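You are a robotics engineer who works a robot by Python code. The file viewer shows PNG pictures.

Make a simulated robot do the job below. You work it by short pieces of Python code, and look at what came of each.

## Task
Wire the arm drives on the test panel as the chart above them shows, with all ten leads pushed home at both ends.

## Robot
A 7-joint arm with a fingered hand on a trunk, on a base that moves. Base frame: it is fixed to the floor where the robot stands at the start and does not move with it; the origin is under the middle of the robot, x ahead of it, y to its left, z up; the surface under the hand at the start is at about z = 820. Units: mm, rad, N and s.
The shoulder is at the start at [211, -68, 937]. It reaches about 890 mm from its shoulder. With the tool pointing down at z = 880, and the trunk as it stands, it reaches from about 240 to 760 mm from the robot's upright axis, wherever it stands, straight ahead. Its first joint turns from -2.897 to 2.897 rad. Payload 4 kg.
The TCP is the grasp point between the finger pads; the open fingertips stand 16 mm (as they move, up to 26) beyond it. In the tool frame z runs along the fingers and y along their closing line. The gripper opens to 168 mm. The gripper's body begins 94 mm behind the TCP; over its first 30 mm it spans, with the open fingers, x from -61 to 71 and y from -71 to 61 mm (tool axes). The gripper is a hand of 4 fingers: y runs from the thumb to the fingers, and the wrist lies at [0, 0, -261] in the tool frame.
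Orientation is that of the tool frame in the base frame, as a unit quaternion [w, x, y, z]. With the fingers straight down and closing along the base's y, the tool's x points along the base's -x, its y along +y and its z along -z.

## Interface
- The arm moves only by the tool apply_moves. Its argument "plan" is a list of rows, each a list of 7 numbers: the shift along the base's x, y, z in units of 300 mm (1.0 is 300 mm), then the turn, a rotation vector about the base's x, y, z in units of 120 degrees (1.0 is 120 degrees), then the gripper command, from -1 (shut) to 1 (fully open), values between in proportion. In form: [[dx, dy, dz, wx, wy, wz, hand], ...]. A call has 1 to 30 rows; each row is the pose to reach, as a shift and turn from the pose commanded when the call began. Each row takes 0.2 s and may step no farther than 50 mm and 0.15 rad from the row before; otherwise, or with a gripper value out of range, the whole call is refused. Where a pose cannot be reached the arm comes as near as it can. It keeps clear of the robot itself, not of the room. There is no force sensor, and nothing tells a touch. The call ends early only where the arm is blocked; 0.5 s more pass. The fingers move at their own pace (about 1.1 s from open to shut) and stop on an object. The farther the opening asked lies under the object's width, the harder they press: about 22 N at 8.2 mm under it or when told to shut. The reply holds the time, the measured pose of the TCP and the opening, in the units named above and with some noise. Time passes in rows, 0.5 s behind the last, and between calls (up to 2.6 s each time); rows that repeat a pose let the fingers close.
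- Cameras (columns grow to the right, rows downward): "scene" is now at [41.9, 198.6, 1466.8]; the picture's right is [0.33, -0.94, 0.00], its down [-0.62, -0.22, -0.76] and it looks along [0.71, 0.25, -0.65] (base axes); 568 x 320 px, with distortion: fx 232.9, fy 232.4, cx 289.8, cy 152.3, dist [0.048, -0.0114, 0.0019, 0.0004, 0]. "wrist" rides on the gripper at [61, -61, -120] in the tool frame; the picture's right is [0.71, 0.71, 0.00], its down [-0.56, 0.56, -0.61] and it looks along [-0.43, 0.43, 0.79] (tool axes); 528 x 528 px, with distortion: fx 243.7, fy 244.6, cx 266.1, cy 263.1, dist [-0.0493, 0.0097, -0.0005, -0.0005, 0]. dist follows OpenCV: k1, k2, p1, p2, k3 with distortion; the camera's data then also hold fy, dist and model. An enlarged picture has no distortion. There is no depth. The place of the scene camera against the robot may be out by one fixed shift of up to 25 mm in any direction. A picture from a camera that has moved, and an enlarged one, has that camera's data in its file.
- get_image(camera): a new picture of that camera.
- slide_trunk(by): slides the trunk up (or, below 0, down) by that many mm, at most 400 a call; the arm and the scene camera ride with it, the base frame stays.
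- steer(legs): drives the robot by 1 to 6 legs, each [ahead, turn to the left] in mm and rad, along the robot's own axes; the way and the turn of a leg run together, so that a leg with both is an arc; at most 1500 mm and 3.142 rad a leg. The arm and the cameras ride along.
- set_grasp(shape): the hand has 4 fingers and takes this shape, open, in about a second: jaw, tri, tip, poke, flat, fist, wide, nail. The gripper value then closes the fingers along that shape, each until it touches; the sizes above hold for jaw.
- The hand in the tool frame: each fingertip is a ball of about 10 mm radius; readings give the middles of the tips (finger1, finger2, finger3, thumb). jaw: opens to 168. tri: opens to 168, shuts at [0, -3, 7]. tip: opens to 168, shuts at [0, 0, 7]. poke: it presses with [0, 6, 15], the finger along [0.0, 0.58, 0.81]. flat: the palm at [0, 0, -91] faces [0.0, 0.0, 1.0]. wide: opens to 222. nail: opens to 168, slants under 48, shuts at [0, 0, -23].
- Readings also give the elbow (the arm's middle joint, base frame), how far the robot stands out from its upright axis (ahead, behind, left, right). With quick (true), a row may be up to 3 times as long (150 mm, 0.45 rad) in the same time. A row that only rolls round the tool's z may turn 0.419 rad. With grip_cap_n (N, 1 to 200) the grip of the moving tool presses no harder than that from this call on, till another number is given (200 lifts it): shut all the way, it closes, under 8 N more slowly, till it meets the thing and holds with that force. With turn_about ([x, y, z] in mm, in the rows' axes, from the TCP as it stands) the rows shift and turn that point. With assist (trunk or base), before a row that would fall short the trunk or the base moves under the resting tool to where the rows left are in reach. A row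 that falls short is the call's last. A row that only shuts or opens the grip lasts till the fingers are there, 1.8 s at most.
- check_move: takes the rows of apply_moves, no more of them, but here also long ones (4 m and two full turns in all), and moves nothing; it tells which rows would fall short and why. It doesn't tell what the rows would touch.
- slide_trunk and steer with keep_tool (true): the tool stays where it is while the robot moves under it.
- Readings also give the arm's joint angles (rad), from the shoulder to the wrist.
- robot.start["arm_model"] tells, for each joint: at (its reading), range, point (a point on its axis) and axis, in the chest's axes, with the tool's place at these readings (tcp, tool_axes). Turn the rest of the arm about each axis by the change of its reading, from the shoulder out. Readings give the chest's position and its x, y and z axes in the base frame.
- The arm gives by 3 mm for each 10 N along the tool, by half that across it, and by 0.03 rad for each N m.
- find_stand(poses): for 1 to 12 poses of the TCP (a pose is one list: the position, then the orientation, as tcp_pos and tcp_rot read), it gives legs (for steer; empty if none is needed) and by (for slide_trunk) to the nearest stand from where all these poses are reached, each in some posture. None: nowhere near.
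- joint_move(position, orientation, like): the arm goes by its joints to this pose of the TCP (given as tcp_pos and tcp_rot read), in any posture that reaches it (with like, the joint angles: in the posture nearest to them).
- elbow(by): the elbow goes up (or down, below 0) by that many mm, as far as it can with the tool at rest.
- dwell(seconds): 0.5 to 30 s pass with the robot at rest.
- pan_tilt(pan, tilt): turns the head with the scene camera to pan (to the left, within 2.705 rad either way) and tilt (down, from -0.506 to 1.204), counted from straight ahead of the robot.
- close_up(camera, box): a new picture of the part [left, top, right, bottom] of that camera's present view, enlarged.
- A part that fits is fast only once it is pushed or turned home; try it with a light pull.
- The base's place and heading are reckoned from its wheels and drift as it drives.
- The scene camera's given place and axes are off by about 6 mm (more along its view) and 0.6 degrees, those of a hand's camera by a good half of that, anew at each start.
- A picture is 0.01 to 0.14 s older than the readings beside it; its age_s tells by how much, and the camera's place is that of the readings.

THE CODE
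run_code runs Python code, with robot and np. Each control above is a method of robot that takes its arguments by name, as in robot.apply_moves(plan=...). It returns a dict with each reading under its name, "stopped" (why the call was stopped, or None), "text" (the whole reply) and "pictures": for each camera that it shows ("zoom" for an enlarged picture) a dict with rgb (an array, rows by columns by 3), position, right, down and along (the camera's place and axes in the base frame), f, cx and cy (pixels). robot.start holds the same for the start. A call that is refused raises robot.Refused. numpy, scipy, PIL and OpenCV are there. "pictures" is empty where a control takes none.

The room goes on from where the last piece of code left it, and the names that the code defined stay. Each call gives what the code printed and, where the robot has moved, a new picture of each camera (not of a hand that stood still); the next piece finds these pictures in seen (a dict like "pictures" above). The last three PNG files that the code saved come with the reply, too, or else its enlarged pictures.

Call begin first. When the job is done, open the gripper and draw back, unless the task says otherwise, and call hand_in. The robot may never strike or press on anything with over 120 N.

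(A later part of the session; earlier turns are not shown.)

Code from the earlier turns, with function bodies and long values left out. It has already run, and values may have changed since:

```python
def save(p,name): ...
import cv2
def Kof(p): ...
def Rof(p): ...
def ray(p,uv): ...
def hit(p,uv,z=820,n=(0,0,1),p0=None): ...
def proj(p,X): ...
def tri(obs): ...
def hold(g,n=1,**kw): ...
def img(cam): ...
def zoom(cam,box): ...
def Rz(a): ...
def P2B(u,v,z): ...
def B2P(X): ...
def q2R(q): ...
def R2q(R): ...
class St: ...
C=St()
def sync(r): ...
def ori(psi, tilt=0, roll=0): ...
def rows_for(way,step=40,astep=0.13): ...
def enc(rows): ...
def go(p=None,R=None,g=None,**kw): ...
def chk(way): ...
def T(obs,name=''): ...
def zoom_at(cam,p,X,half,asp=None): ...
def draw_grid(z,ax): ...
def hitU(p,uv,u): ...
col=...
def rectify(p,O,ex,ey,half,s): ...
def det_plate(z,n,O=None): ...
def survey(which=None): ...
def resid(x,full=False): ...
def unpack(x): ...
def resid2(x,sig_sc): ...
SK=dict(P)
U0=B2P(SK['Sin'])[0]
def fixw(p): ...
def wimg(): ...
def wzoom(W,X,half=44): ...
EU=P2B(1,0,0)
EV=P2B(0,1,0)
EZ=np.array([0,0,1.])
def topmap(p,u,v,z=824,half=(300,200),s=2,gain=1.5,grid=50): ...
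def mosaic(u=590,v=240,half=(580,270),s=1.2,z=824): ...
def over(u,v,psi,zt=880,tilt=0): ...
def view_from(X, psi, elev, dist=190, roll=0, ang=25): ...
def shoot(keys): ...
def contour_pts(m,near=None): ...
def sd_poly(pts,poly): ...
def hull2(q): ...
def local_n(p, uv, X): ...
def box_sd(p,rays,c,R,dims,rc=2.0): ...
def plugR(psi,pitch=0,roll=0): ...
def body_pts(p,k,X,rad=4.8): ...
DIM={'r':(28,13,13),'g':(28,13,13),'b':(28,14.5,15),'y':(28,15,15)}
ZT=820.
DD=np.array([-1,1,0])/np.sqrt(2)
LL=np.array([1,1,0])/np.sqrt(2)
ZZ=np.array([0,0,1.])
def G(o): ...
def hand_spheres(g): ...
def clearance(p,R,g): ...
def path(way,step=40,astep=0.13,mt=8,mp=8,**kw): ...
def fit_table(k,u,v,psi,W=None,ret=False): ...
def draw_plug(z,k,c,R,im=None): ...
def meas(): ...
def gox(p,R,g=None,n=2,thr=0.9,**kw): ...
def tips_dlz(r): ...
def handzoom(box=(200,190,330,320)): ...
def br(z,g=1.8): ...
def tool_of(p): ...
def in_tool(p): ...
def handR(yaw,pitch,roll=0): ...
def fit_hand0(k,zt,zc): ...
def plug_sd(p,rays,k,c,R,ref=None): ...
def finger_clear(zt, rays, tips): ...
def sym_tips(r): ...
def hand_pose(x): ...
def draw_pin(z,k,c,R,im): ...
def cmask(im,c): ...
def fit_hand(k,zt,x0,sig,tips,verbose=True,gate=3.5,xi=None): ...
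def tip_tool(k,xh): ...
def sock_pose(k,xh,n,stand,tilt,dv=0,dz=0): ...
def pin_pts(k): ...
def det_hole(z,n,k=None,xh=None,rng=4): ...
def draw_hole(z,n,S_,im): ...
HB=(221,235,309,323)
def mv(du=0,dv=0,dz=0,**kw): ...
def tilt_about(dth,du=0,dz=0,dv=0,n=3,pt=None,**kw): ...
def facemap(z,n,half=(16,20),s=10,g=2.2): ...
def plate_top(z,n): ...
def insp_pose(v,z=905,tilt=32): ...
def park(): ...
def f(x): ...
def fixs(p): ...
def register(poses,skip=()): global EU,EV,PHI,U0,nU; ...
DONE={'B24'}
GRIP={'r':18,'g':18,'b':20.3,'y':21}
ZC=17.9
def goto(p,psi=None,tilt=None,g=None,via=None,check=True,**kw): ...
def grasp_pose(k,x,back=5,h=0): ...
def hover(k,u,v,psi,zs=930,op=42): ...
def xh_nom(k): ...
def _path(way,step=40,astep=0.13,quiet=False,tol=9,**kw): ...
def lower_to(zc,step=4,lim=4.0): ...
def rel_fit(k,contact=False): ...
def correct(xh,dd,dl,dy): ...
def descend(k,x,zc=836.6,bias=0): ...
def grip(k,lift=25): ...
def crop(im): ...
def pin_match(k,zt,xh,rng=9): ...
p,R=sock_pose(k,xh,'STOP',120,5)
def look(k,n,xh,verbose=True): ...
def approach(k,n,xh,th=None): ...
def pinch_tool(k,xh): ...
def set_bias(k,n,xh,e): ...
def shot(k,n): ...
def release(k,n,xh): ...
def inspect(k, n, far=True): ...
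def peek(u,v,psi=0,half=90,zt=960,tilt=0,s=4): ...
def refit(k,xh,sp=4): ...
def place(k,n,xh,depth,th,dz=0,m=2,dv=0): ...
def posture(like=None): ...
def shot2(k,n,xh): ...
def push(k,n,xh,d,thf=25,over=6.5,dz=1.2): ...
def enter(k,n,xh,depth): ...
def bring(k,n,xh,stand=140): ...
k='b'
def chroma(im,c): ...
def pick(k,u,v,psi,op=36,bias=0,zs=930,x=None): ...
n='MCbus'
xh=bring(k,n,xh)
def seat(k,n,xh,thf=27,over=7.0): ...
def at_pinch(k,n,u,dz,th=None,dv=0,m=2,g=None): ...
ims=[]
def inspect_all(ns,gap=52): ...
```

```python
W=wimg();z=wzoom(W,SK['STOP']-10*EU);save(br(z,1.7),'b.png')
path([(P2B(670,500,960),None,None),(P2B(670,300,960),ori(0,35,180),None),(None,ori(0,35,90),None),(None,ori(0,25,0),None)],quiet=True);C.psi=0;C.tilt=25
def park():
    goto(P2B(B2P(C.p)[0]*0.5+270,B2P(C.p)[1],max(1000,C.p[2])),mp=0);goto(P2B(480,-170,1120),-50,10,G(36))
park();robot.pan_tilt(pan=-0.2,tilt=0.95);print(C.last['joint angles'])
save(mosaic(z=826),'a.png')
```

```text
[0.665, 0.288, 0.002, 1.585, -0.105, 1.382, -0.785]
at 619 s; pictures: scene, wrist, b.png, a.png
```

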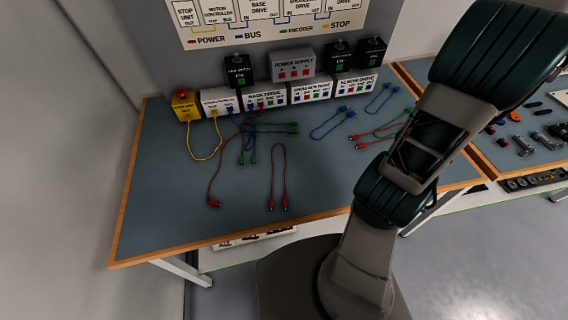

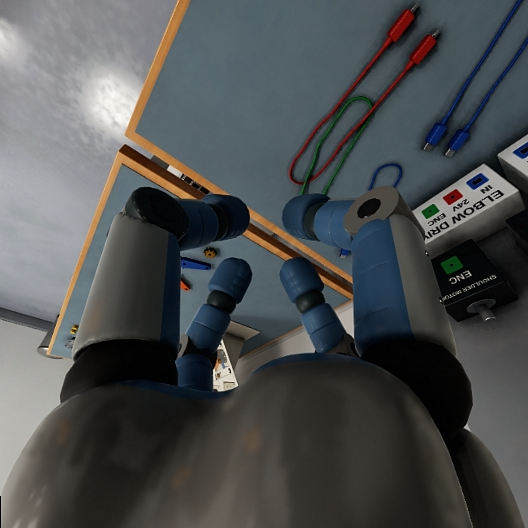

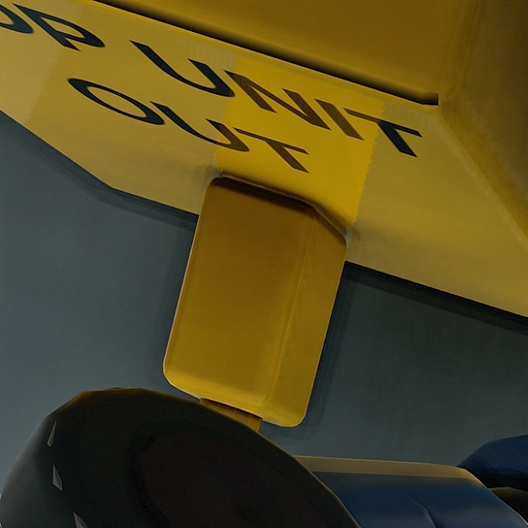

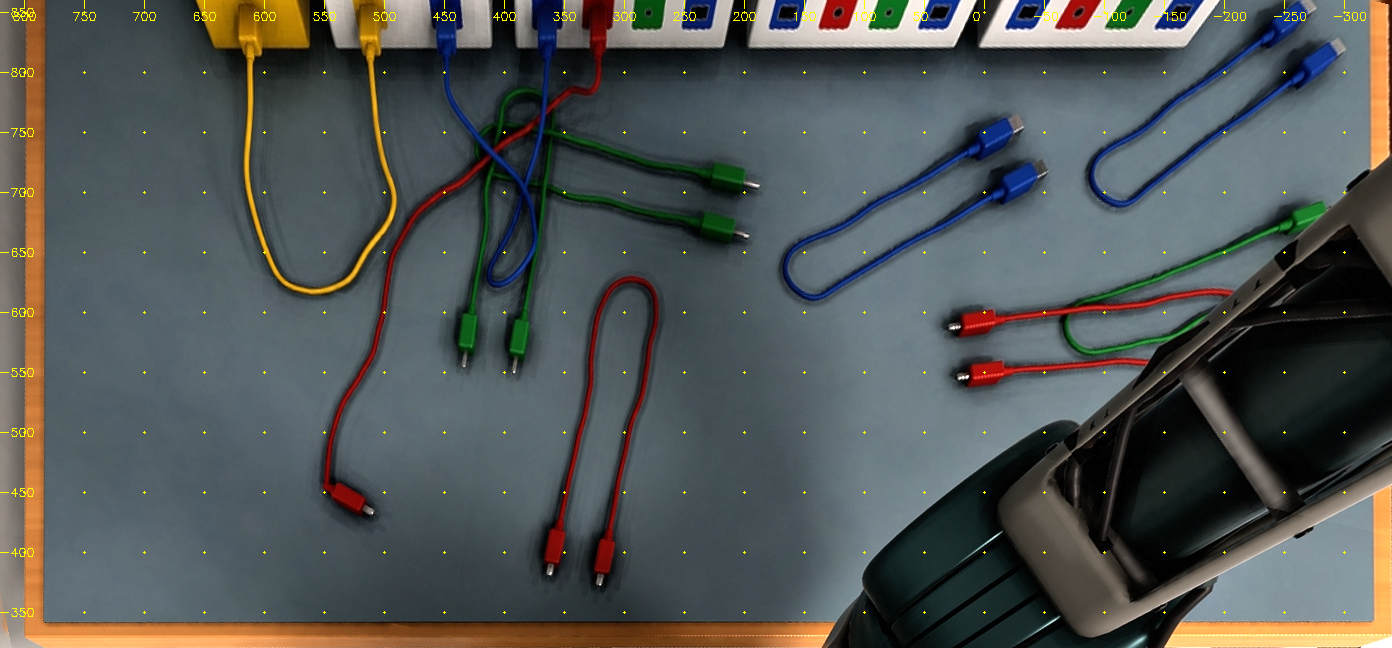

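```python
SLIDE=2.2
def rel_fit(k,contact=False):
    z=handzoom(HB if contact else (221,222,309,310));t,_=tool_of(z);x0=xh_nom(k)
    x0[2]=(ZT+ZC if contact else t[2]*0.5+0.5*(C.p[2]+0.9))-ZT-DIM[k][2]/2;x0[0]+=SLIDE
    xh=fit_hand(k,in_tool(z),x0,np.array([6,6,0.05,10,0.1,0.3]),sym_tips(C.last),gate=6,verbose=contact)
    return xh,xh[0]-x0[0],xh[1]+0.6,xh[3]
def grasp_pose(k,x,back=5,h=0):
    R=ori(x[2],0);a=(GRIP[k]/2+10)/np.sqrt(2)
    return P2B(x[0],x[1],ZT+ZC+h)-plugR(x[2])[:,0]*(a+14-back+SLIDE),R
def seat(k,n,xh,thf=26,over=7.0):
    d=C.depth+1.5;e=place(k,n,xh,d,thf,0.8,m=8);print('pivot',e);ims=[shot(k,n)]
    ims+=push(k,n,xh,d,thf,over,0.7);return ims
DIM['g']=(28,12.9,12.9);GRIP['g']=17.7;DIM['r']=(28,12.9,12.9);GRIP['r']=17.7
k='g';xh=pick(k,710,213,-100,op=33)
goto(P2B(680,100,900),-90,0,step=15);goto(P2B(610,60,960),-70,0,step=15);goto(P2B(620,250,980),0,10,step=20)
n='Benc';xh=bring(k,n,xh);save(C.bim,'a.png')
```

```text
plug g [ 709.48  214.88 -103.19] inl 0.93
hand [26.39  0.05 11.46  0.55 -0.01  0.01] n 363 inl 0.86 tip [54.39  0.32 11.46]
hand [24.15 -1.18 11.46  0.07 -0.01  0.  ] n 368 inl 0.78 tip [52.15 -1.15 11.46]
tcp z 838.4 [6.3 7.2 5.8 7. ]
[[-13.1, 12.7, 5.8], [13.9, 14.2, 6.9], [14.1, -14.2, 6.7], [-12.2, -12.8, 7.1]]
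hand [22.09 -0.75 11.47 -1.41 -0.09  0.1 ] n 199 inl 0.59 tip [50.08 -1.44 11.51]
refit [21.83 -0.36 11.57 -1.47 -0.8   0.25] shift [ 3 -1] 2.33 tip [49.82 -1.08 11.96]
tip-hole [-15.05  -1.89   1.15] off [ 0.58 -1.58] r-c [-2.76 -1.33 -0.01] sc 38 1.00
tip-hole [-8.85  0.84 -0.54] off [ 0.33 -1.08] r-c [-2.04 -0.71 -0.39] sc 33 1.00
tip-hole [-5.45  0.14  0.05] off [ 0.83 -0.08] r-c [-0.66 -0.06  0.14] sc 29 0.86
tip-hole [-4.04 -0.29  0.32] off [ 0.92 -0.17] r-c [-2.03 -0.29  1.21] sc 27 0.75
tip-hole [-2.52  0.51 -0.02] off [ 1.75 -1.75] r-c [-2.23  1.05 -0.28] sc 31 0.71
tip-hole [-1.26  0.34 -0.23] off [ 0. -1.] r-c [-1.74 -0.36 -0.04] sc 25 0.67
bias [-1.36 -0.35  0.72]
tip-hole [ 0.29 -0.05 -0.19] off [-0.42 -0.33] r-c [-1.77 -0.96  0.22] sc 24 0.64
tip-hole [ 3.72 -0.54 -0.56] off [ 0.58 -0.08] r-c [-2.4  -0.47 -0.4 ] sc 15 0.30
bias [-1.85 -0.7   0.18]
at 657 s; pictures: scene, wrist, b.png, a.png
```

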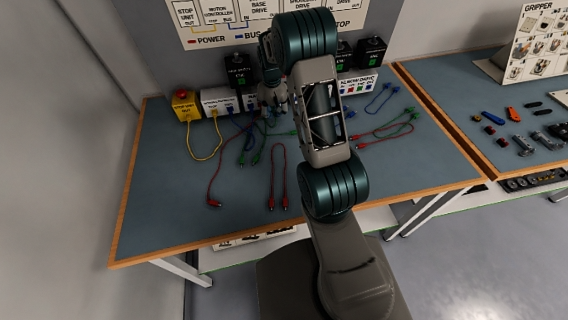

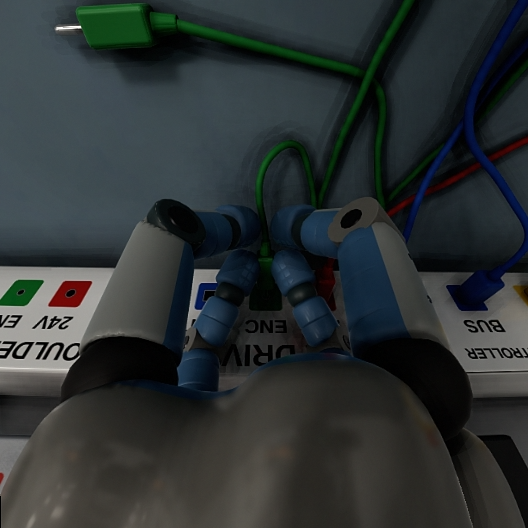

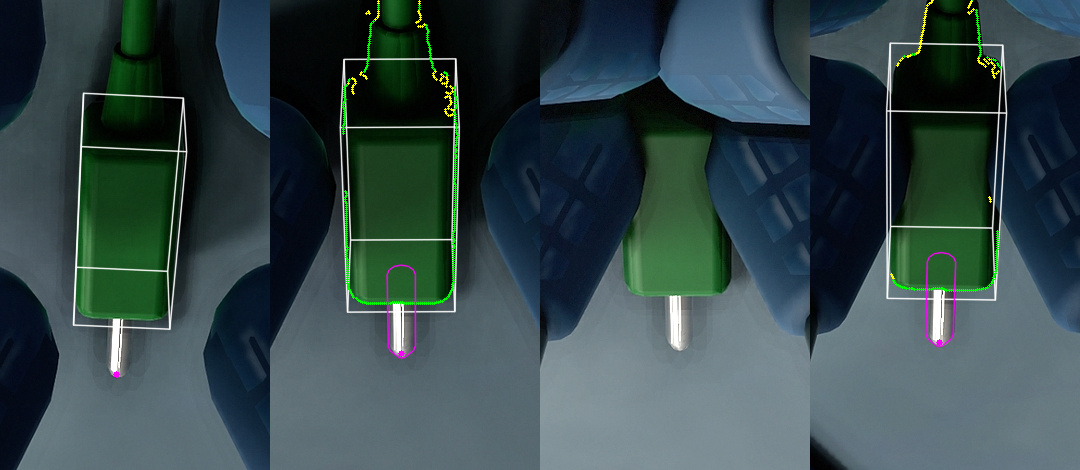

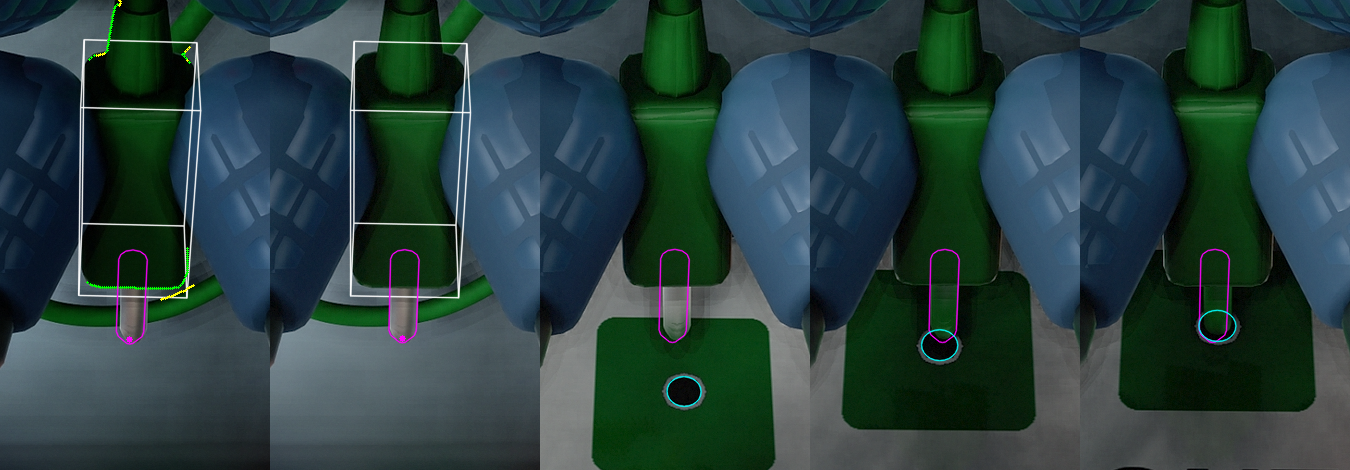

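```python
ims=seat(k,n,xh);save(np.hstack(ims),'a.png')
```

```text
pivot [-1.04 -0.62  0.19]
neutral [-1.67  0.08  0.26] 11.0 [-2.4 -0.7 -1. ] 14.0 [-3.   0.5 -0.9] 17.0 [-1.9 -0.  -1.1] 20.0 [-0.9  0.2  0.3] 21.0 [-2.  -0.   0.3]
at 666 s; pictures: scene, wrist, a.png
```

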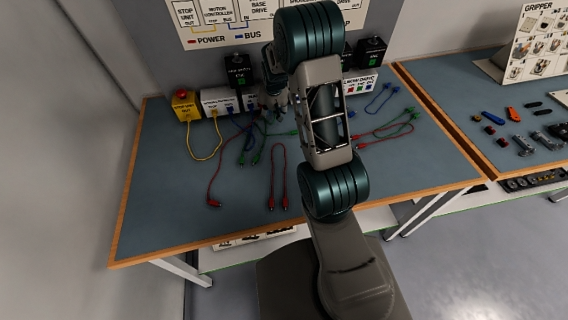

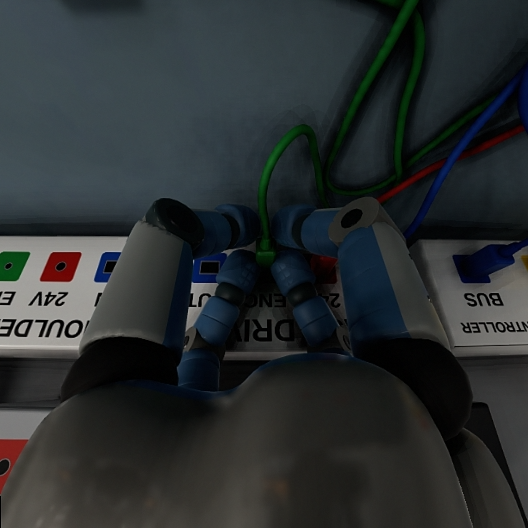

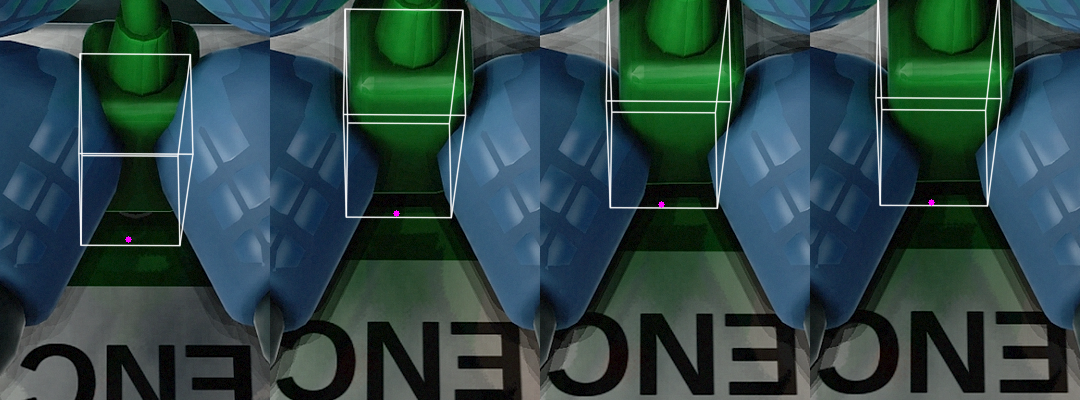

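```python
def plate_pos(z,n):
    dz=plate_top(z,n);s=12;h=18;im=rectify(z,SK[n]+dz*EZ,-EV,-EZ,h,s);ch=chroma(im,col[n]);g=im.astype(float).min(2)
    prof=np.median((np.clip(ch,-0.15,0.15))[int((h-9.8)*s):int((h-7.8)*s)],axis=0);d=np.convolve(np.diff(prof),[1,2,3,2,1],'same')
    best=None
    for i in range((h-16)*s,(h-8)*s):
        sc=d[i]-d[i+24*s-2:i+24*s+3].min()
        if best is None or sc>best[0]: best=(sc,i,d[i],-d[i+24*s-2:i+24*s+3].min())
    return -((best[1]+1)/s+12-h),dz,best[2],best[3]
def rebias(k,n):
    z=handzoom(HB);dv,dz,a,b=plate_pos(z,n);t,Rt=tool_of(z);pt=(GRIP[k]/2+10)/np.sqrt(2)*DD-0.6*LL+7*ZZ
    dl=t+Rt@pt-(C.p+C.R@pt);S_=SK[n]+dv*EV+dz*EZ;w=S_-z['position'];w/=np.linalg.norm(w)
    b_=dl-(S_-SK[n]);b_=b_+w*((P2B(*C.bias)-b_)@w)*0.7;b_=B2P(b_)
    print('rebias',b_,'plate',round(dv,2),round(dz,2),round(a,2),round(b,2))
    if max(a,b)>0.15 and np.abs(b_-C.bias).max()<3: C.bias=0.3*C.bias+0.7*b_
def repush(k,n,gap=5,th=None,lim=7.5):
    th=th or C.tilt
    go(g=G(GRIP[k]+15),mp=-10,quiet=True,tol=12);u0=-23.5-gap
    at_pinch(k,n,u0,3,th);at_pinch(k,n,u0,-0.3);rebias(k,n);at_pinch(k,n,u0,-0.3);ims=[shot(k,n)]
    go(g=G(GRIP[k]-1),mp=-10,quiet=True);robot.dwell(seconds=0.5);o=[]
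    u_=u0+1
    while True:
        e=at_pinch(k,n,u_,1.0);o.append((u_,e.round(1)))
        if u_>-21: ims.append(shot(k,n))
        if u_>=-15.5 or e[0]<C.neutral[0]-lim: break
        u_=min(u_+(3 if u_<-22 else 2),-15.5)
    print(*o);return ims[:1]+ims[-3:]
ims=repush(k,n);save(np.hstack(ims),'a.png')
```

```text
rebias [-1.77 -1.08  0.38] plate 0.83 -0.54 0.47 0.49
(-27.5, array([-0.6,  0.5, -1.7])) (-24.5, array([-3.1,  0.2, -0.1])) (-21.5, array([-5. ,  0.3, -0.2])) (-19.5, array([-5. , -0. , -0.3])) (-17.5, array([-7.1, -0.1, -1.4])) (-15.5, array([-4.4,  0.4, -1.1]))
at 682 s; pictures: scene, wrist, a.png
```

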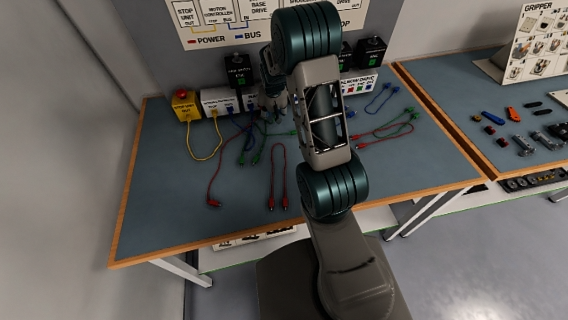

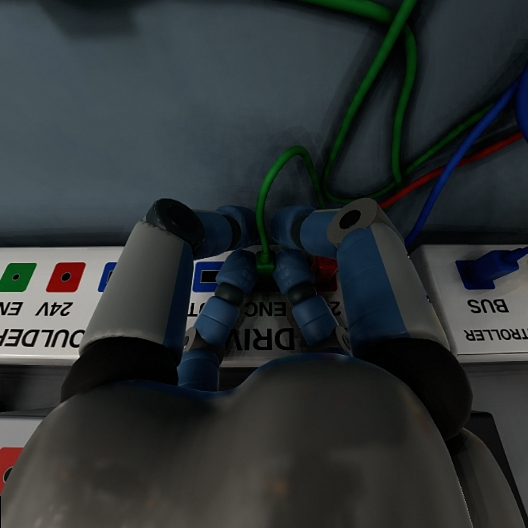

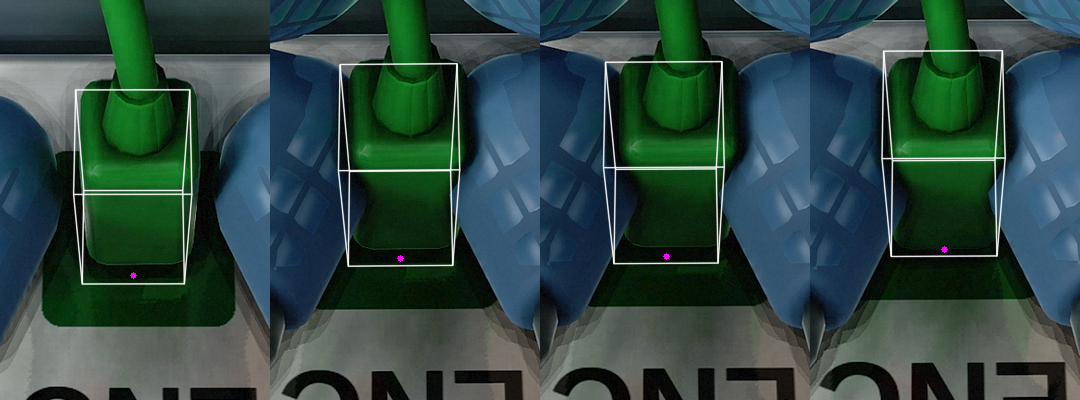

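```python
print(at_pinch(k,n,-14,1.0));a=shot(k,n);b=release(k,n,xh);save(np.hstack([a,b]),'a.png')
goto(P2B(680,283,970),0,5,mp=2)
save(peek(660,300,half=130,s=3,zt=1000),'b.png')
```

```text
[-6.57  0.08 -0.62]
at 690 s; pictures: scene, wrist, a.png, b.png
```

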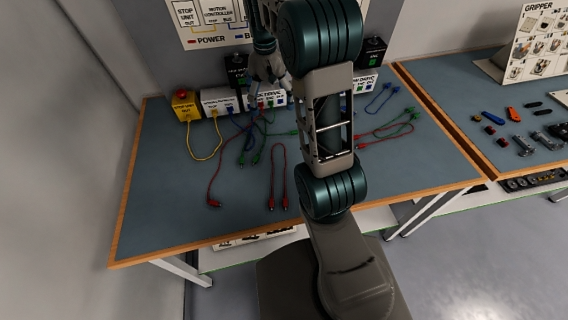

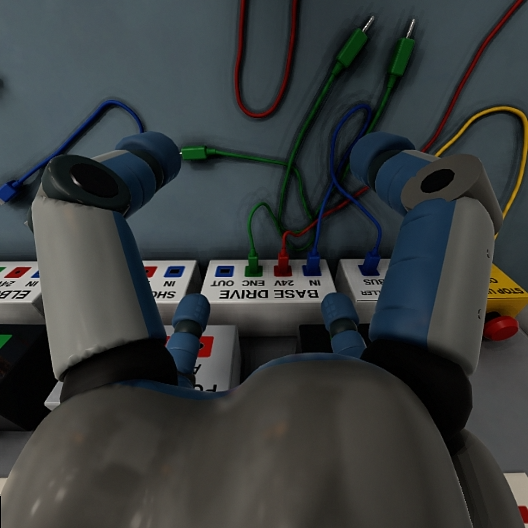

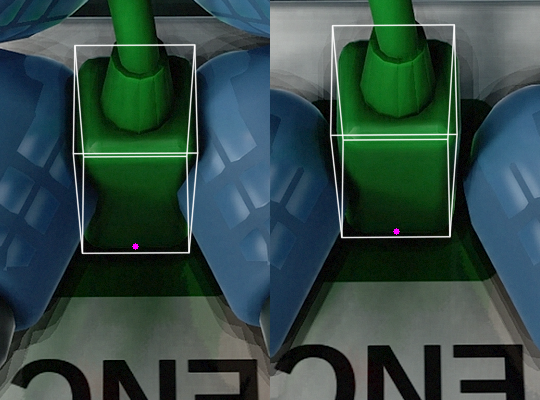

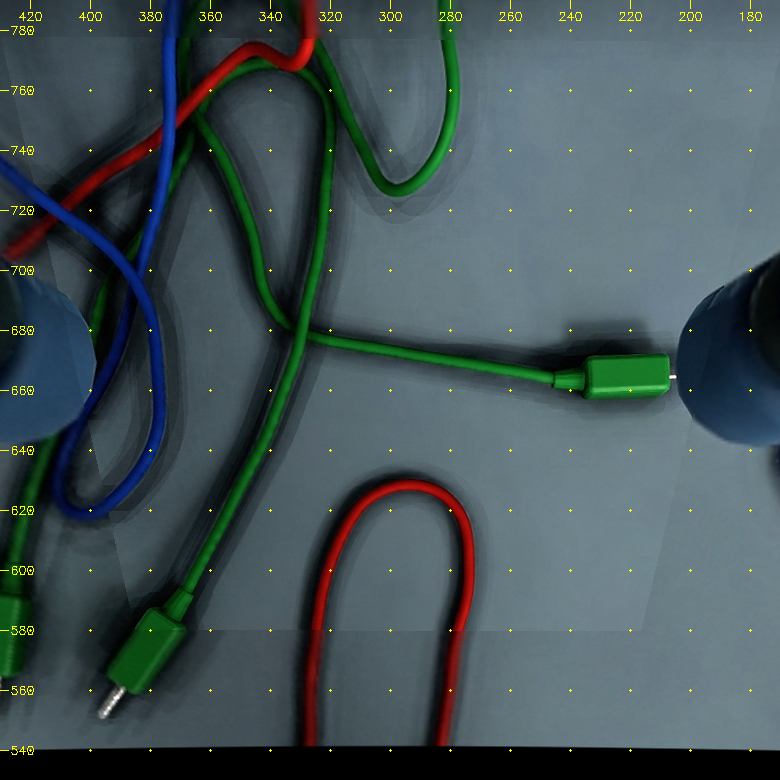

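```python
save(peek(720,-10,half=80,s=4,zt=980),'a.png')
p,R=grasp_pose('b',(747,-14,-62));print(clearance(p,R,G(34)))
```

```text
Traceback (most recent call last):
  File "code87", line 1, in <module>
    save(peek(720,-10,half=80,s=4,zt=980),'a.png')
         ~~~~^^^^^^^^^^^^^^^^^^^^^^^^^^^^
  File "code59", line 4, in peek
    goto(p,psi,tilt,G(130) if B2P(p)[0]<690 else G(60));robot.dwell(seconds=0.5);W=wimg();base=topmap(W,u,v,828,(half,half),s,grid=20)
    ~~~~^^^^^^^^^^^^^^^^^^^^^^^^^^^^^^^^^^^^^^^^^^^^^^^
  File "code49", line 12, in goto
    kw.setdefault('quiet',True);r=path(way,**kw);C.psi,C.tilt=psi,tilt;return r
                                  ~~~~^^^^^^^^^^
  File "code28", line 27, in path
    if t[0]<mt or pn[0]<mp or w<30: raise RuntimeError('clearance %s %s %s at %s'%(t,pn,w,B2P(p)))
                                    ^^^^^^^^^^^^^^^^^^^^^^^^^^^^^^^^^^^^^^^^^^^^^^^^^^^^^^^^^^^^^^
RuntimeError: clearance (np.float64(143.9), 'tip') (np.float64(7.8), 'knuckle') 798.9021785984213 at [741.54   4.09 980.91]
at 690 s; pictures: scene, wrist
```

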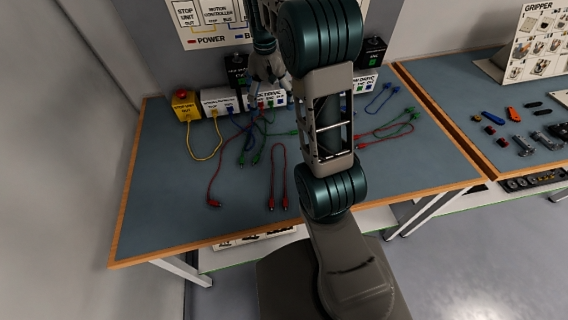

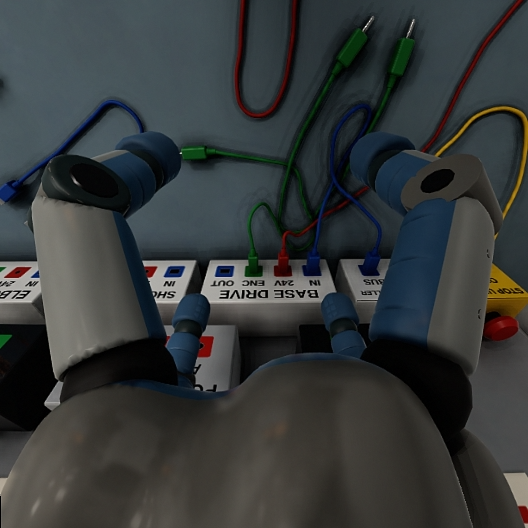

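```python
_clear0=clearance
C.cur=None
def clearance(p,R,g):
    t,pn,w=_clear0(p,R,g);nm,X,rad=hand_spheres(g);Q=B2P(p+X@R.T)
    for n_ in DONE:
        if n_==C.cur: continue
        s_=B2P(SK[n_]);d=np.sqrt(np.maximum(U0-35-Q[:,0],0)**2+(Q[:,1]-s_[1])**2+(Q[:,2]-s_[2])**2)-rad-8
        if d.min()<pn[0]: pn=(round(d.min(),1),nm[d.argmin()]+'/'+n_)
    return t,pn,w
p,R=grasp_pose('b',(747,-14,-62));print(clearance(p,R,G(34)))
goto(P2B(680,20,980),-40,0,G(35))
p,R=grasp_pose('b',(738,-14,-62),h=25);goto(np.r_[p[:2],930],-62,0);goto(p);robot.dwell(seconds=0.5)
x=fit_table('b',747,-14,-62);save(C.dbg,'a.png');p,R=grasp_pose('b',x);print(clearance(p,R,G(35)))
```

```text
((np.float64(0.9), 'tip'), (np.float64(4.7), 'knuckle'), np.float64(752.0554913902756))
plug b [741.02  -4.23 -62.68] inl 0.63
((np.float64(0.9), 'tip'), (np.float64(10.3), 'knuckle'), np.float64(741.627136711654))
at 694 s; pictures: scene, wrist, a.png
```

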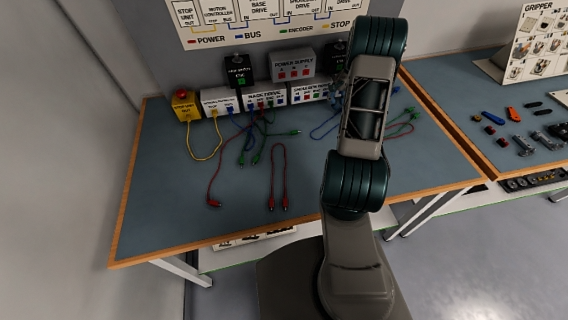

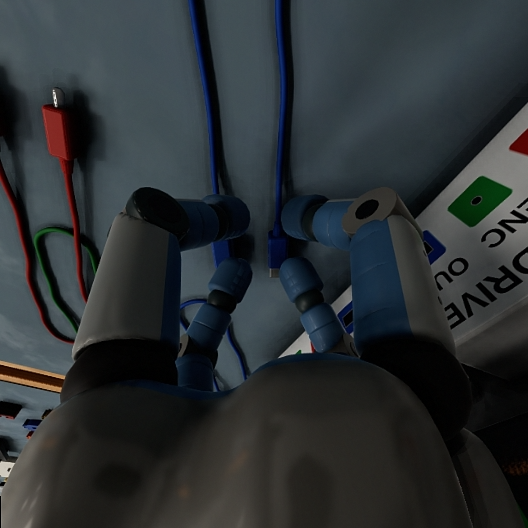

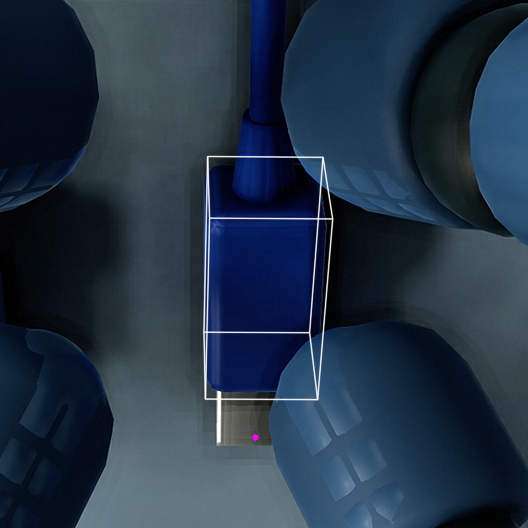

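```python
_pathc=path
def path(way,step=40,astep=0.13,mt=8,mp=4,**kw): return _pathc(way,step,astep,mt=mt,mp=mp,**kw)
def seat2(k,n,xh,thf=26):
    d=C.depth+1.5;e=place(k,n,xh,d,thf,0.8,m=8);print('pivot',e);ims=[shot(k,n)]
    ims+=push(k,n,xh,d,thf,-2,0.5);ims.append(shot(k,n))
    ims+=repush(k,n,gap=5);return ims
k='b';xh=pick(k,0,0,0,x=x)
goto(P2B(690,30,900),-30,5,step=15)
n='Sout';C.cur=n;xh=bring(k,n,xh);save(C.bim,'a.png')
```

```text
hand [23.7  -1.34 10.49  0.44  0.01 -0.03] n 369 inl 0.60 tip [50.7  -1.13 10.49]
hand [25.7  -0.84 10.49 -0.05  0.01 -0.  ] n 368 inl 0.62 tip [52.7  -0.87 10.49]
tcp z 837.5 [7.7 7.1 7.  7.4]
[[-14.1, 13.5, 7.1], [15.3, 14.3, 8.1], [16.0, -15.3, 8.0], [-13.3, -13.0, 7.0]]
hand [23.93 -0.48 10.52  0.68 -0.08  0.28] n 208 inl 0.95 tip [50.93 -0.16 10.56]
refit [23.32 -0.5  10.64 -0.95 -0.88 -0.02] shift [ 0 -2] 2.95 tip [50.31 -0.95 11.06]
tip-hole [-15.28  -0.2    1.18] off [-0.5 -1. ] r-c [-2.7  -0.71  0.42] sc 47 0.88
tip-hole [-8.52 -0.81  0.46] off [ 0.92 -0.67] r-c [-1.97 -0.1   1.07] sc 43 0.65
tip-hole [-5.85  0.7  -0.76] off [-0.08 -0.25] r-c [-0.86 -0.38  0.17] sc 32 0.65
tip-hole [-3.97  0.04  0.  ] off [-0.58  0.25] r-c [-1.46 -0.84  1.03] sc 39 0.58
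tip-hole [-2.65 -0.2  -0.36] off [-0.25 -1.33] r-c [-2.17 -0.72 -0.58] sc 39 0.57
bias [-1.77 -0.46  0.52]
tip-hole [1.34 0.01 0.55] off [0.33 0.08] r-c [ 0.01 -0.03  0.51] sc 28 0.53
tip-hole [ 3.16 -0.35 -0.36] off [ 1.83 -0.5 ] r-c [-2.89  1.09  0.45] sc 30 0.47
bias [-1.68 -0.59  0.33]
at 720 s; pictures: scene, wrist, b.png, a.png
```

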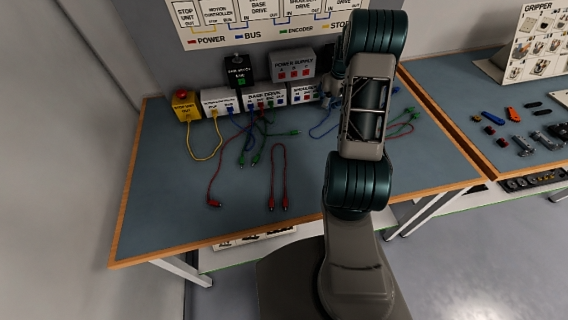

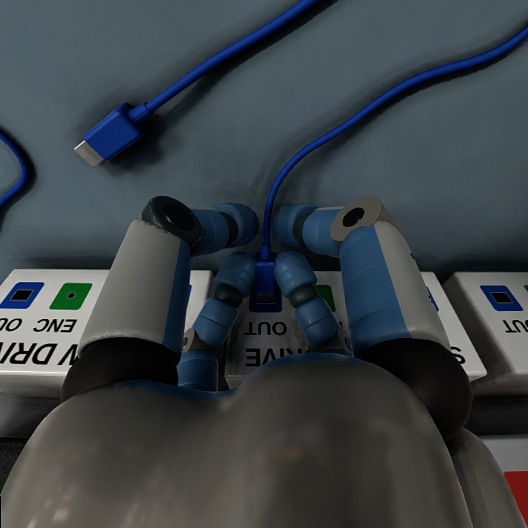

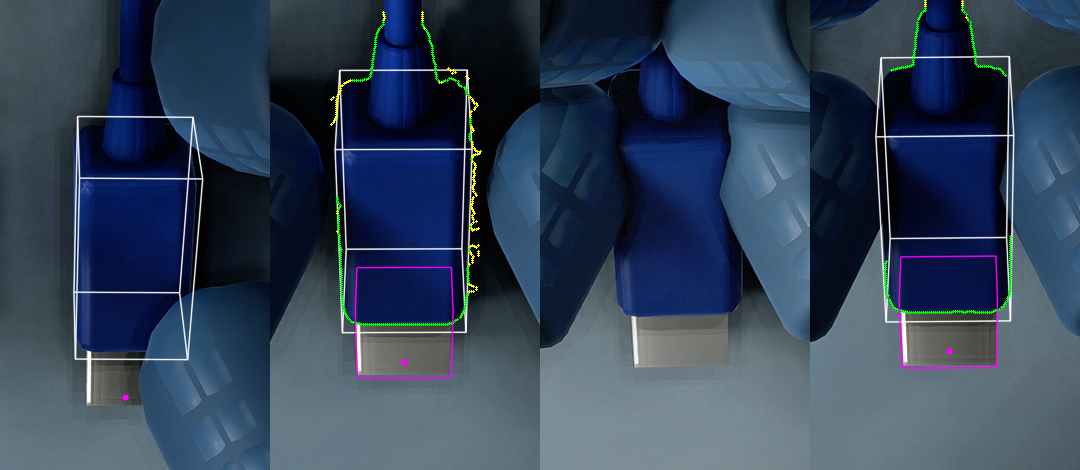

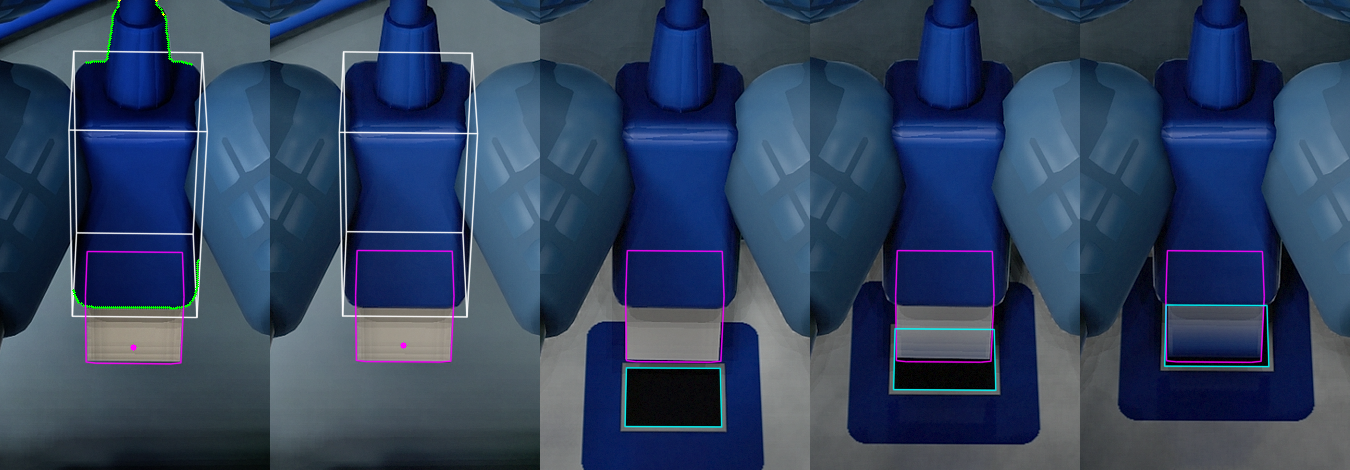

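```python
ims=seat2(k,n,xh);save(np.hstack(ims),'a.png')
```

```text
pivot [-1.29 -0.81 -0.38]
neutral [-1.61 -0.51  0.42] 10.3 [-2.8  0.6  0.4] 11 [-3.7  0.4  0. ]
rebias [-1.28 -0.04  0.8 ] plate 0.42 -0.87 0.52 0.55
(-27.5, array([-1.6, -0.5,  0.9])) (-24.5, array([-3.1, -1.9, -0.5])) (-21.5, array([-3.9, -1.2, -0.1])) (-19.5, array([-5.1, -0.9, -0.5])) (-17.5, array([-5.9,  1.3,  0.2])) (-15.5, array([-4.5, -0.4, -0.4]))
at 740 s; pictures: scene, wrist, a.png
```

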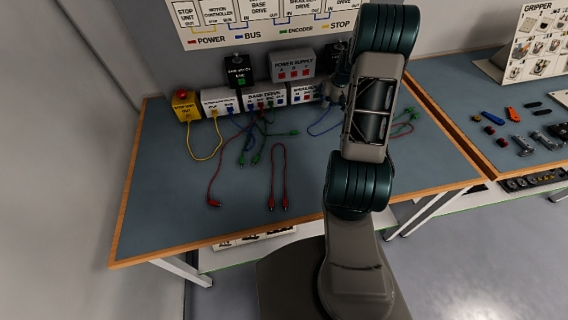

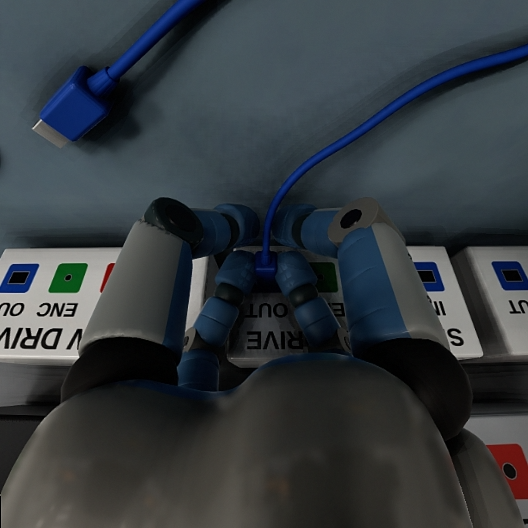

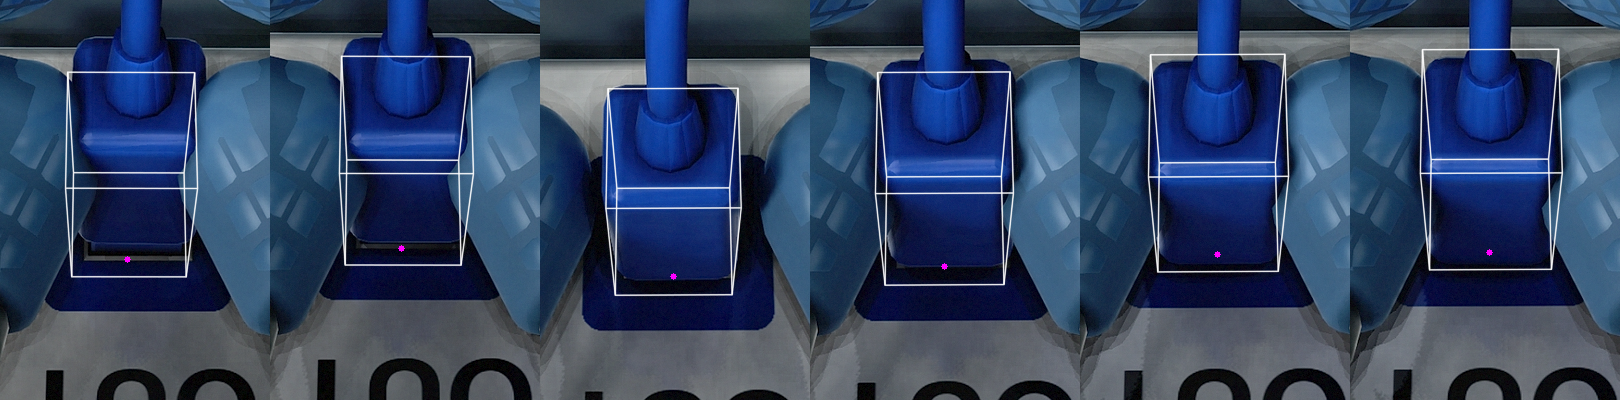

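```python
W=wimg();X=B2P(hit(W,[[78,105],[50,135]],828));print(X);d=X[1]-X[0];ps=np.degrees(np.arctan2(d[1],d[0]));print(ps)
print(at_pinch(k,n,-14,1.0));release(k,n,xh);C.cur=None
xh=pick(k,X[0][0],X[0][1],-62)
goto(P2B(660,-20,900),-20,5,step=15)
n='Ein';C.cur=n;xh=bring(k,n,xh);save(C.bim,'a.png')
```

```text
[[704.08 -24.99 828.  ]
 [717.39 -47.75 828.  ]]
-59.67124650009633
[-5.78 -0.44 -0.35]
plug b [704.68 -24.45 -61.04] inl 0.72
hand [24.53 -1.32 10.5  -0.21  0.01 -0.02] n 340 inl 0.61 tip [51.53 -1.42 10.49]
tcp z 837.8 [7.6 6.6 7.2 7.7]
[[-14.2, 13.2, 6.3], [15.1, 14.6, 7.1], [15.7, -14.8, 6.8], [-14.0, -14.3, 6.8]]
hand [22.38 -0.61 10.51 -2.95 -0.02 -0.12] n 195 inl 0.94 tip [49.34 -2.   10.52]
refit [21.56 -0.71 10.55 -1.67 -0.39 -0.03] shift [ 1 -1] 3.02 tip [48.54 -1.49 10.73]
tip-hole [-14.26  -1.13   0.19] off [1.17 0.08] r-c [-1.25  0.04  0.26] sc 42 1.00
tip-hole [-9.35 -0.08  0.28] off [-0.67  0.17] r-c [-1.9  -1.88  0.81] sc 51 0.63
tip-hole [-6.08  0.19  0.17] off [0.   1.17] r-c [-1.44 -1.01  1.65] sc 40 0.62
tip-hole [-3.93 -0.22 -0.05] off [-0.67 -0.58] r-c [-1.66 -1.91  0.03] sc 40 0.58
tip-hole [-2.61  0.33 -0.02] off [0.08 0.17] r-c [-1.91 -0.83  0.85] sc 34 0.59
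bias [-1.73 -0.91  0.57]
tip-hole [ 0.4  -0.49  0.03] off [0.92 0.75] r-c [-1.06 -0.59  0.69] sc 38 0.52
tip-hole [ 2.66 -0.04 -1.02] off [-1.   -0.33] r-c [-4.18 -2.41 -0.49] sc 32 0.56
bias [-2.35 -1.14 -0.17]
at 772 s; pictures: scene, wrist, b.png, a.png
```

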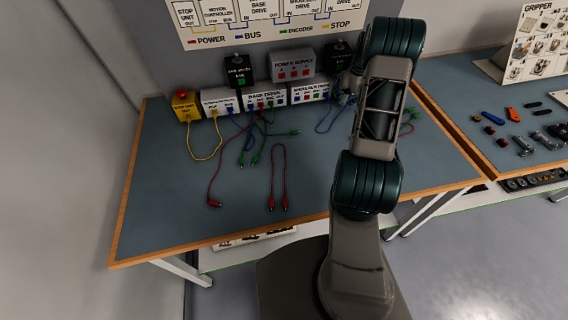

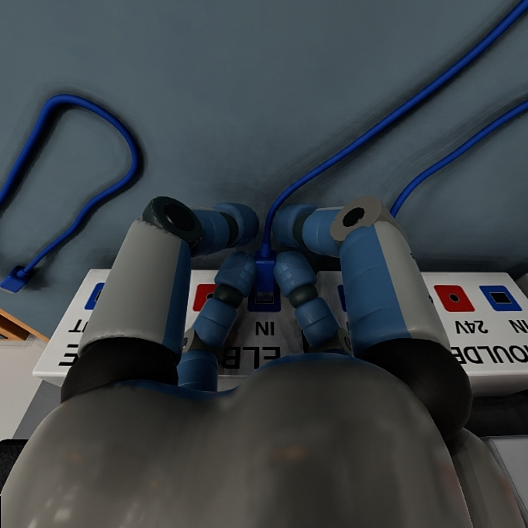

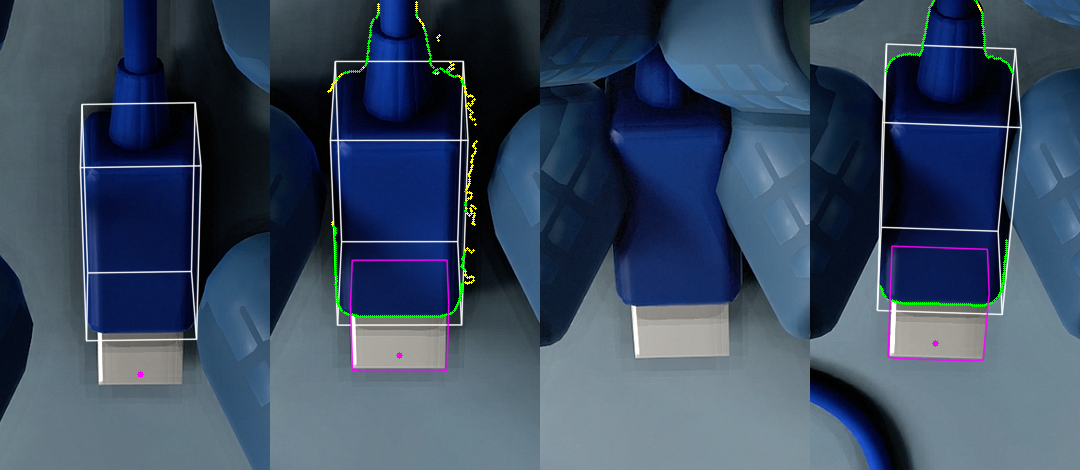

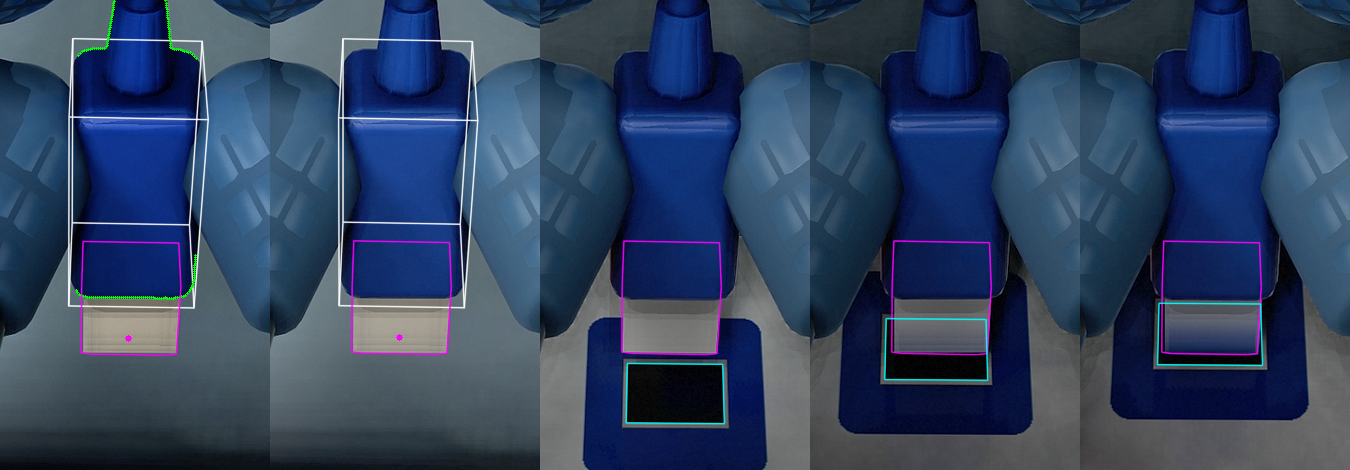

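```python
mv(1.2,0,1.0);robot.dwell(seconds=0.5);e=look(k,n,xh);a=crop(C.dbg)[:400]
assert e[0]>2.3 and abs(e[2])<1.2
C.bias=np.array([-2,-1,0.0]);ims=seat2(k,n,xh);save(np.hstack([a]+ims[1:]),'a.png')
```

```text
tip-hole [ 3.6   0.15 -0.19] off [0.67 0.25] r-c [-3.57 -0.52 -0.63] sc 28 0.31
pivot [-0.74 -0.54 -0.51]
neutral [-1.73 -1.41  0.84] 10.3 [-2.7 -0.4 -0.4] 11 [-1.9 -0.3  0.6]
rebias [-1.49 -0.11  0.38] plate 0.42 0.98 0.51 0.7
(-27.5, array([-1.3,  1.3, -1. ])) (-24.5, array([-2.6, -0.2, -0.6])) (-21.5, array([-4.1, -0.1, -1.7])) (-19.5, array([-5.7, -1.1, -0.7])) (-17.5, array([-6.7, -1.3, -2. ])) (-15.5, array([-6.2,  0.2, -0.7]))
at 793 s; pictures: scene, wrist, a.png
```

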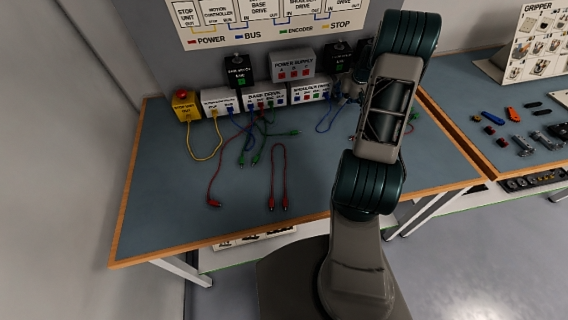

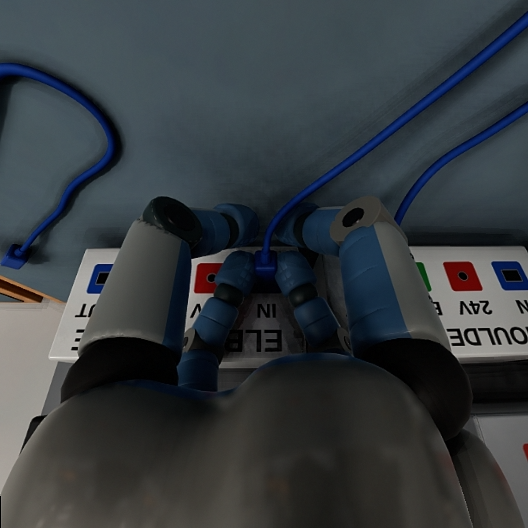

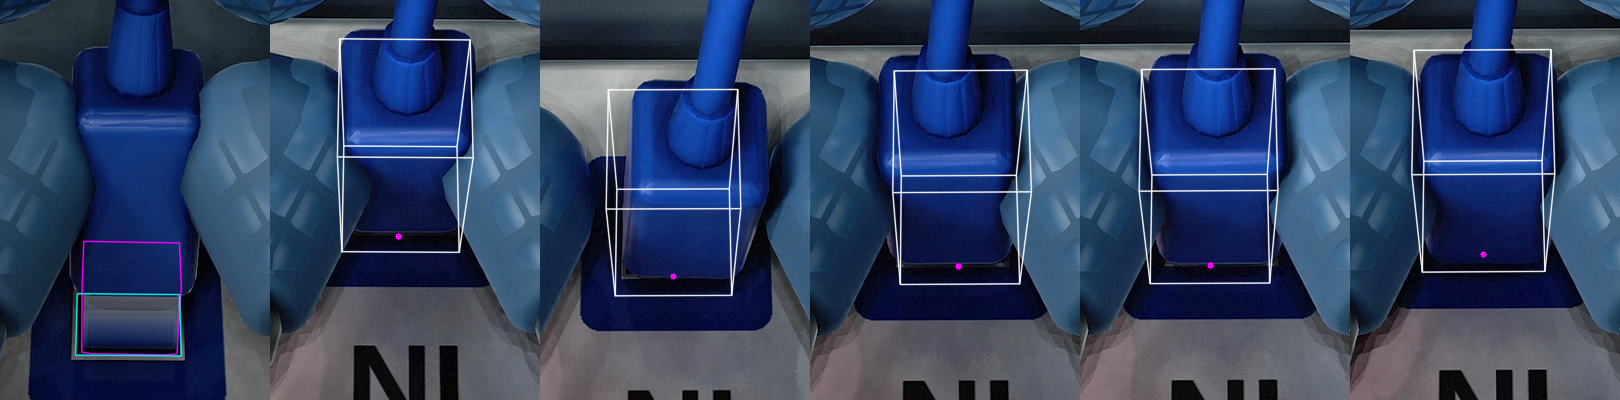

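```python
print(at_pinch(k,n,-14.5,1.0));release(k,n,xh);C.cur=None
goto(P2B(620,100,980),0,5);goto(P2B(580,380,980),0,0);posture()
for ps in[142,-183]:
    way=[(C.p,ori(ps*i/6,0),None) for i in range(1,7)];print(ps,chk(way)[:200])
```

```text
[-4.5  -0.42 -0.65]
[-0.344, -0.009, -0.012, 2.075, 0.0, 1.077, -0.457] [ 0.53  0.92 -0.3 ]
142 every row is in reach
fingertips at the last pose, as now bent (base frame): [[435.0, 525.0, 973.0], [399.0, 538.0, 974.0], [411.0, 573.0, 973.0], [447.0, 562.0, 973.0]]
-183 every row is in reach
fingertips at the last pose, as now bent (base frame): [[446.0, 537.0, 973.0], [410.0, 527.0, 974.0], [400.0, 562.0, 973.0], [436.0, 573.0, 973.0]]
at 801 s; pictures: scene, wrist, 1589_zoom.png
```

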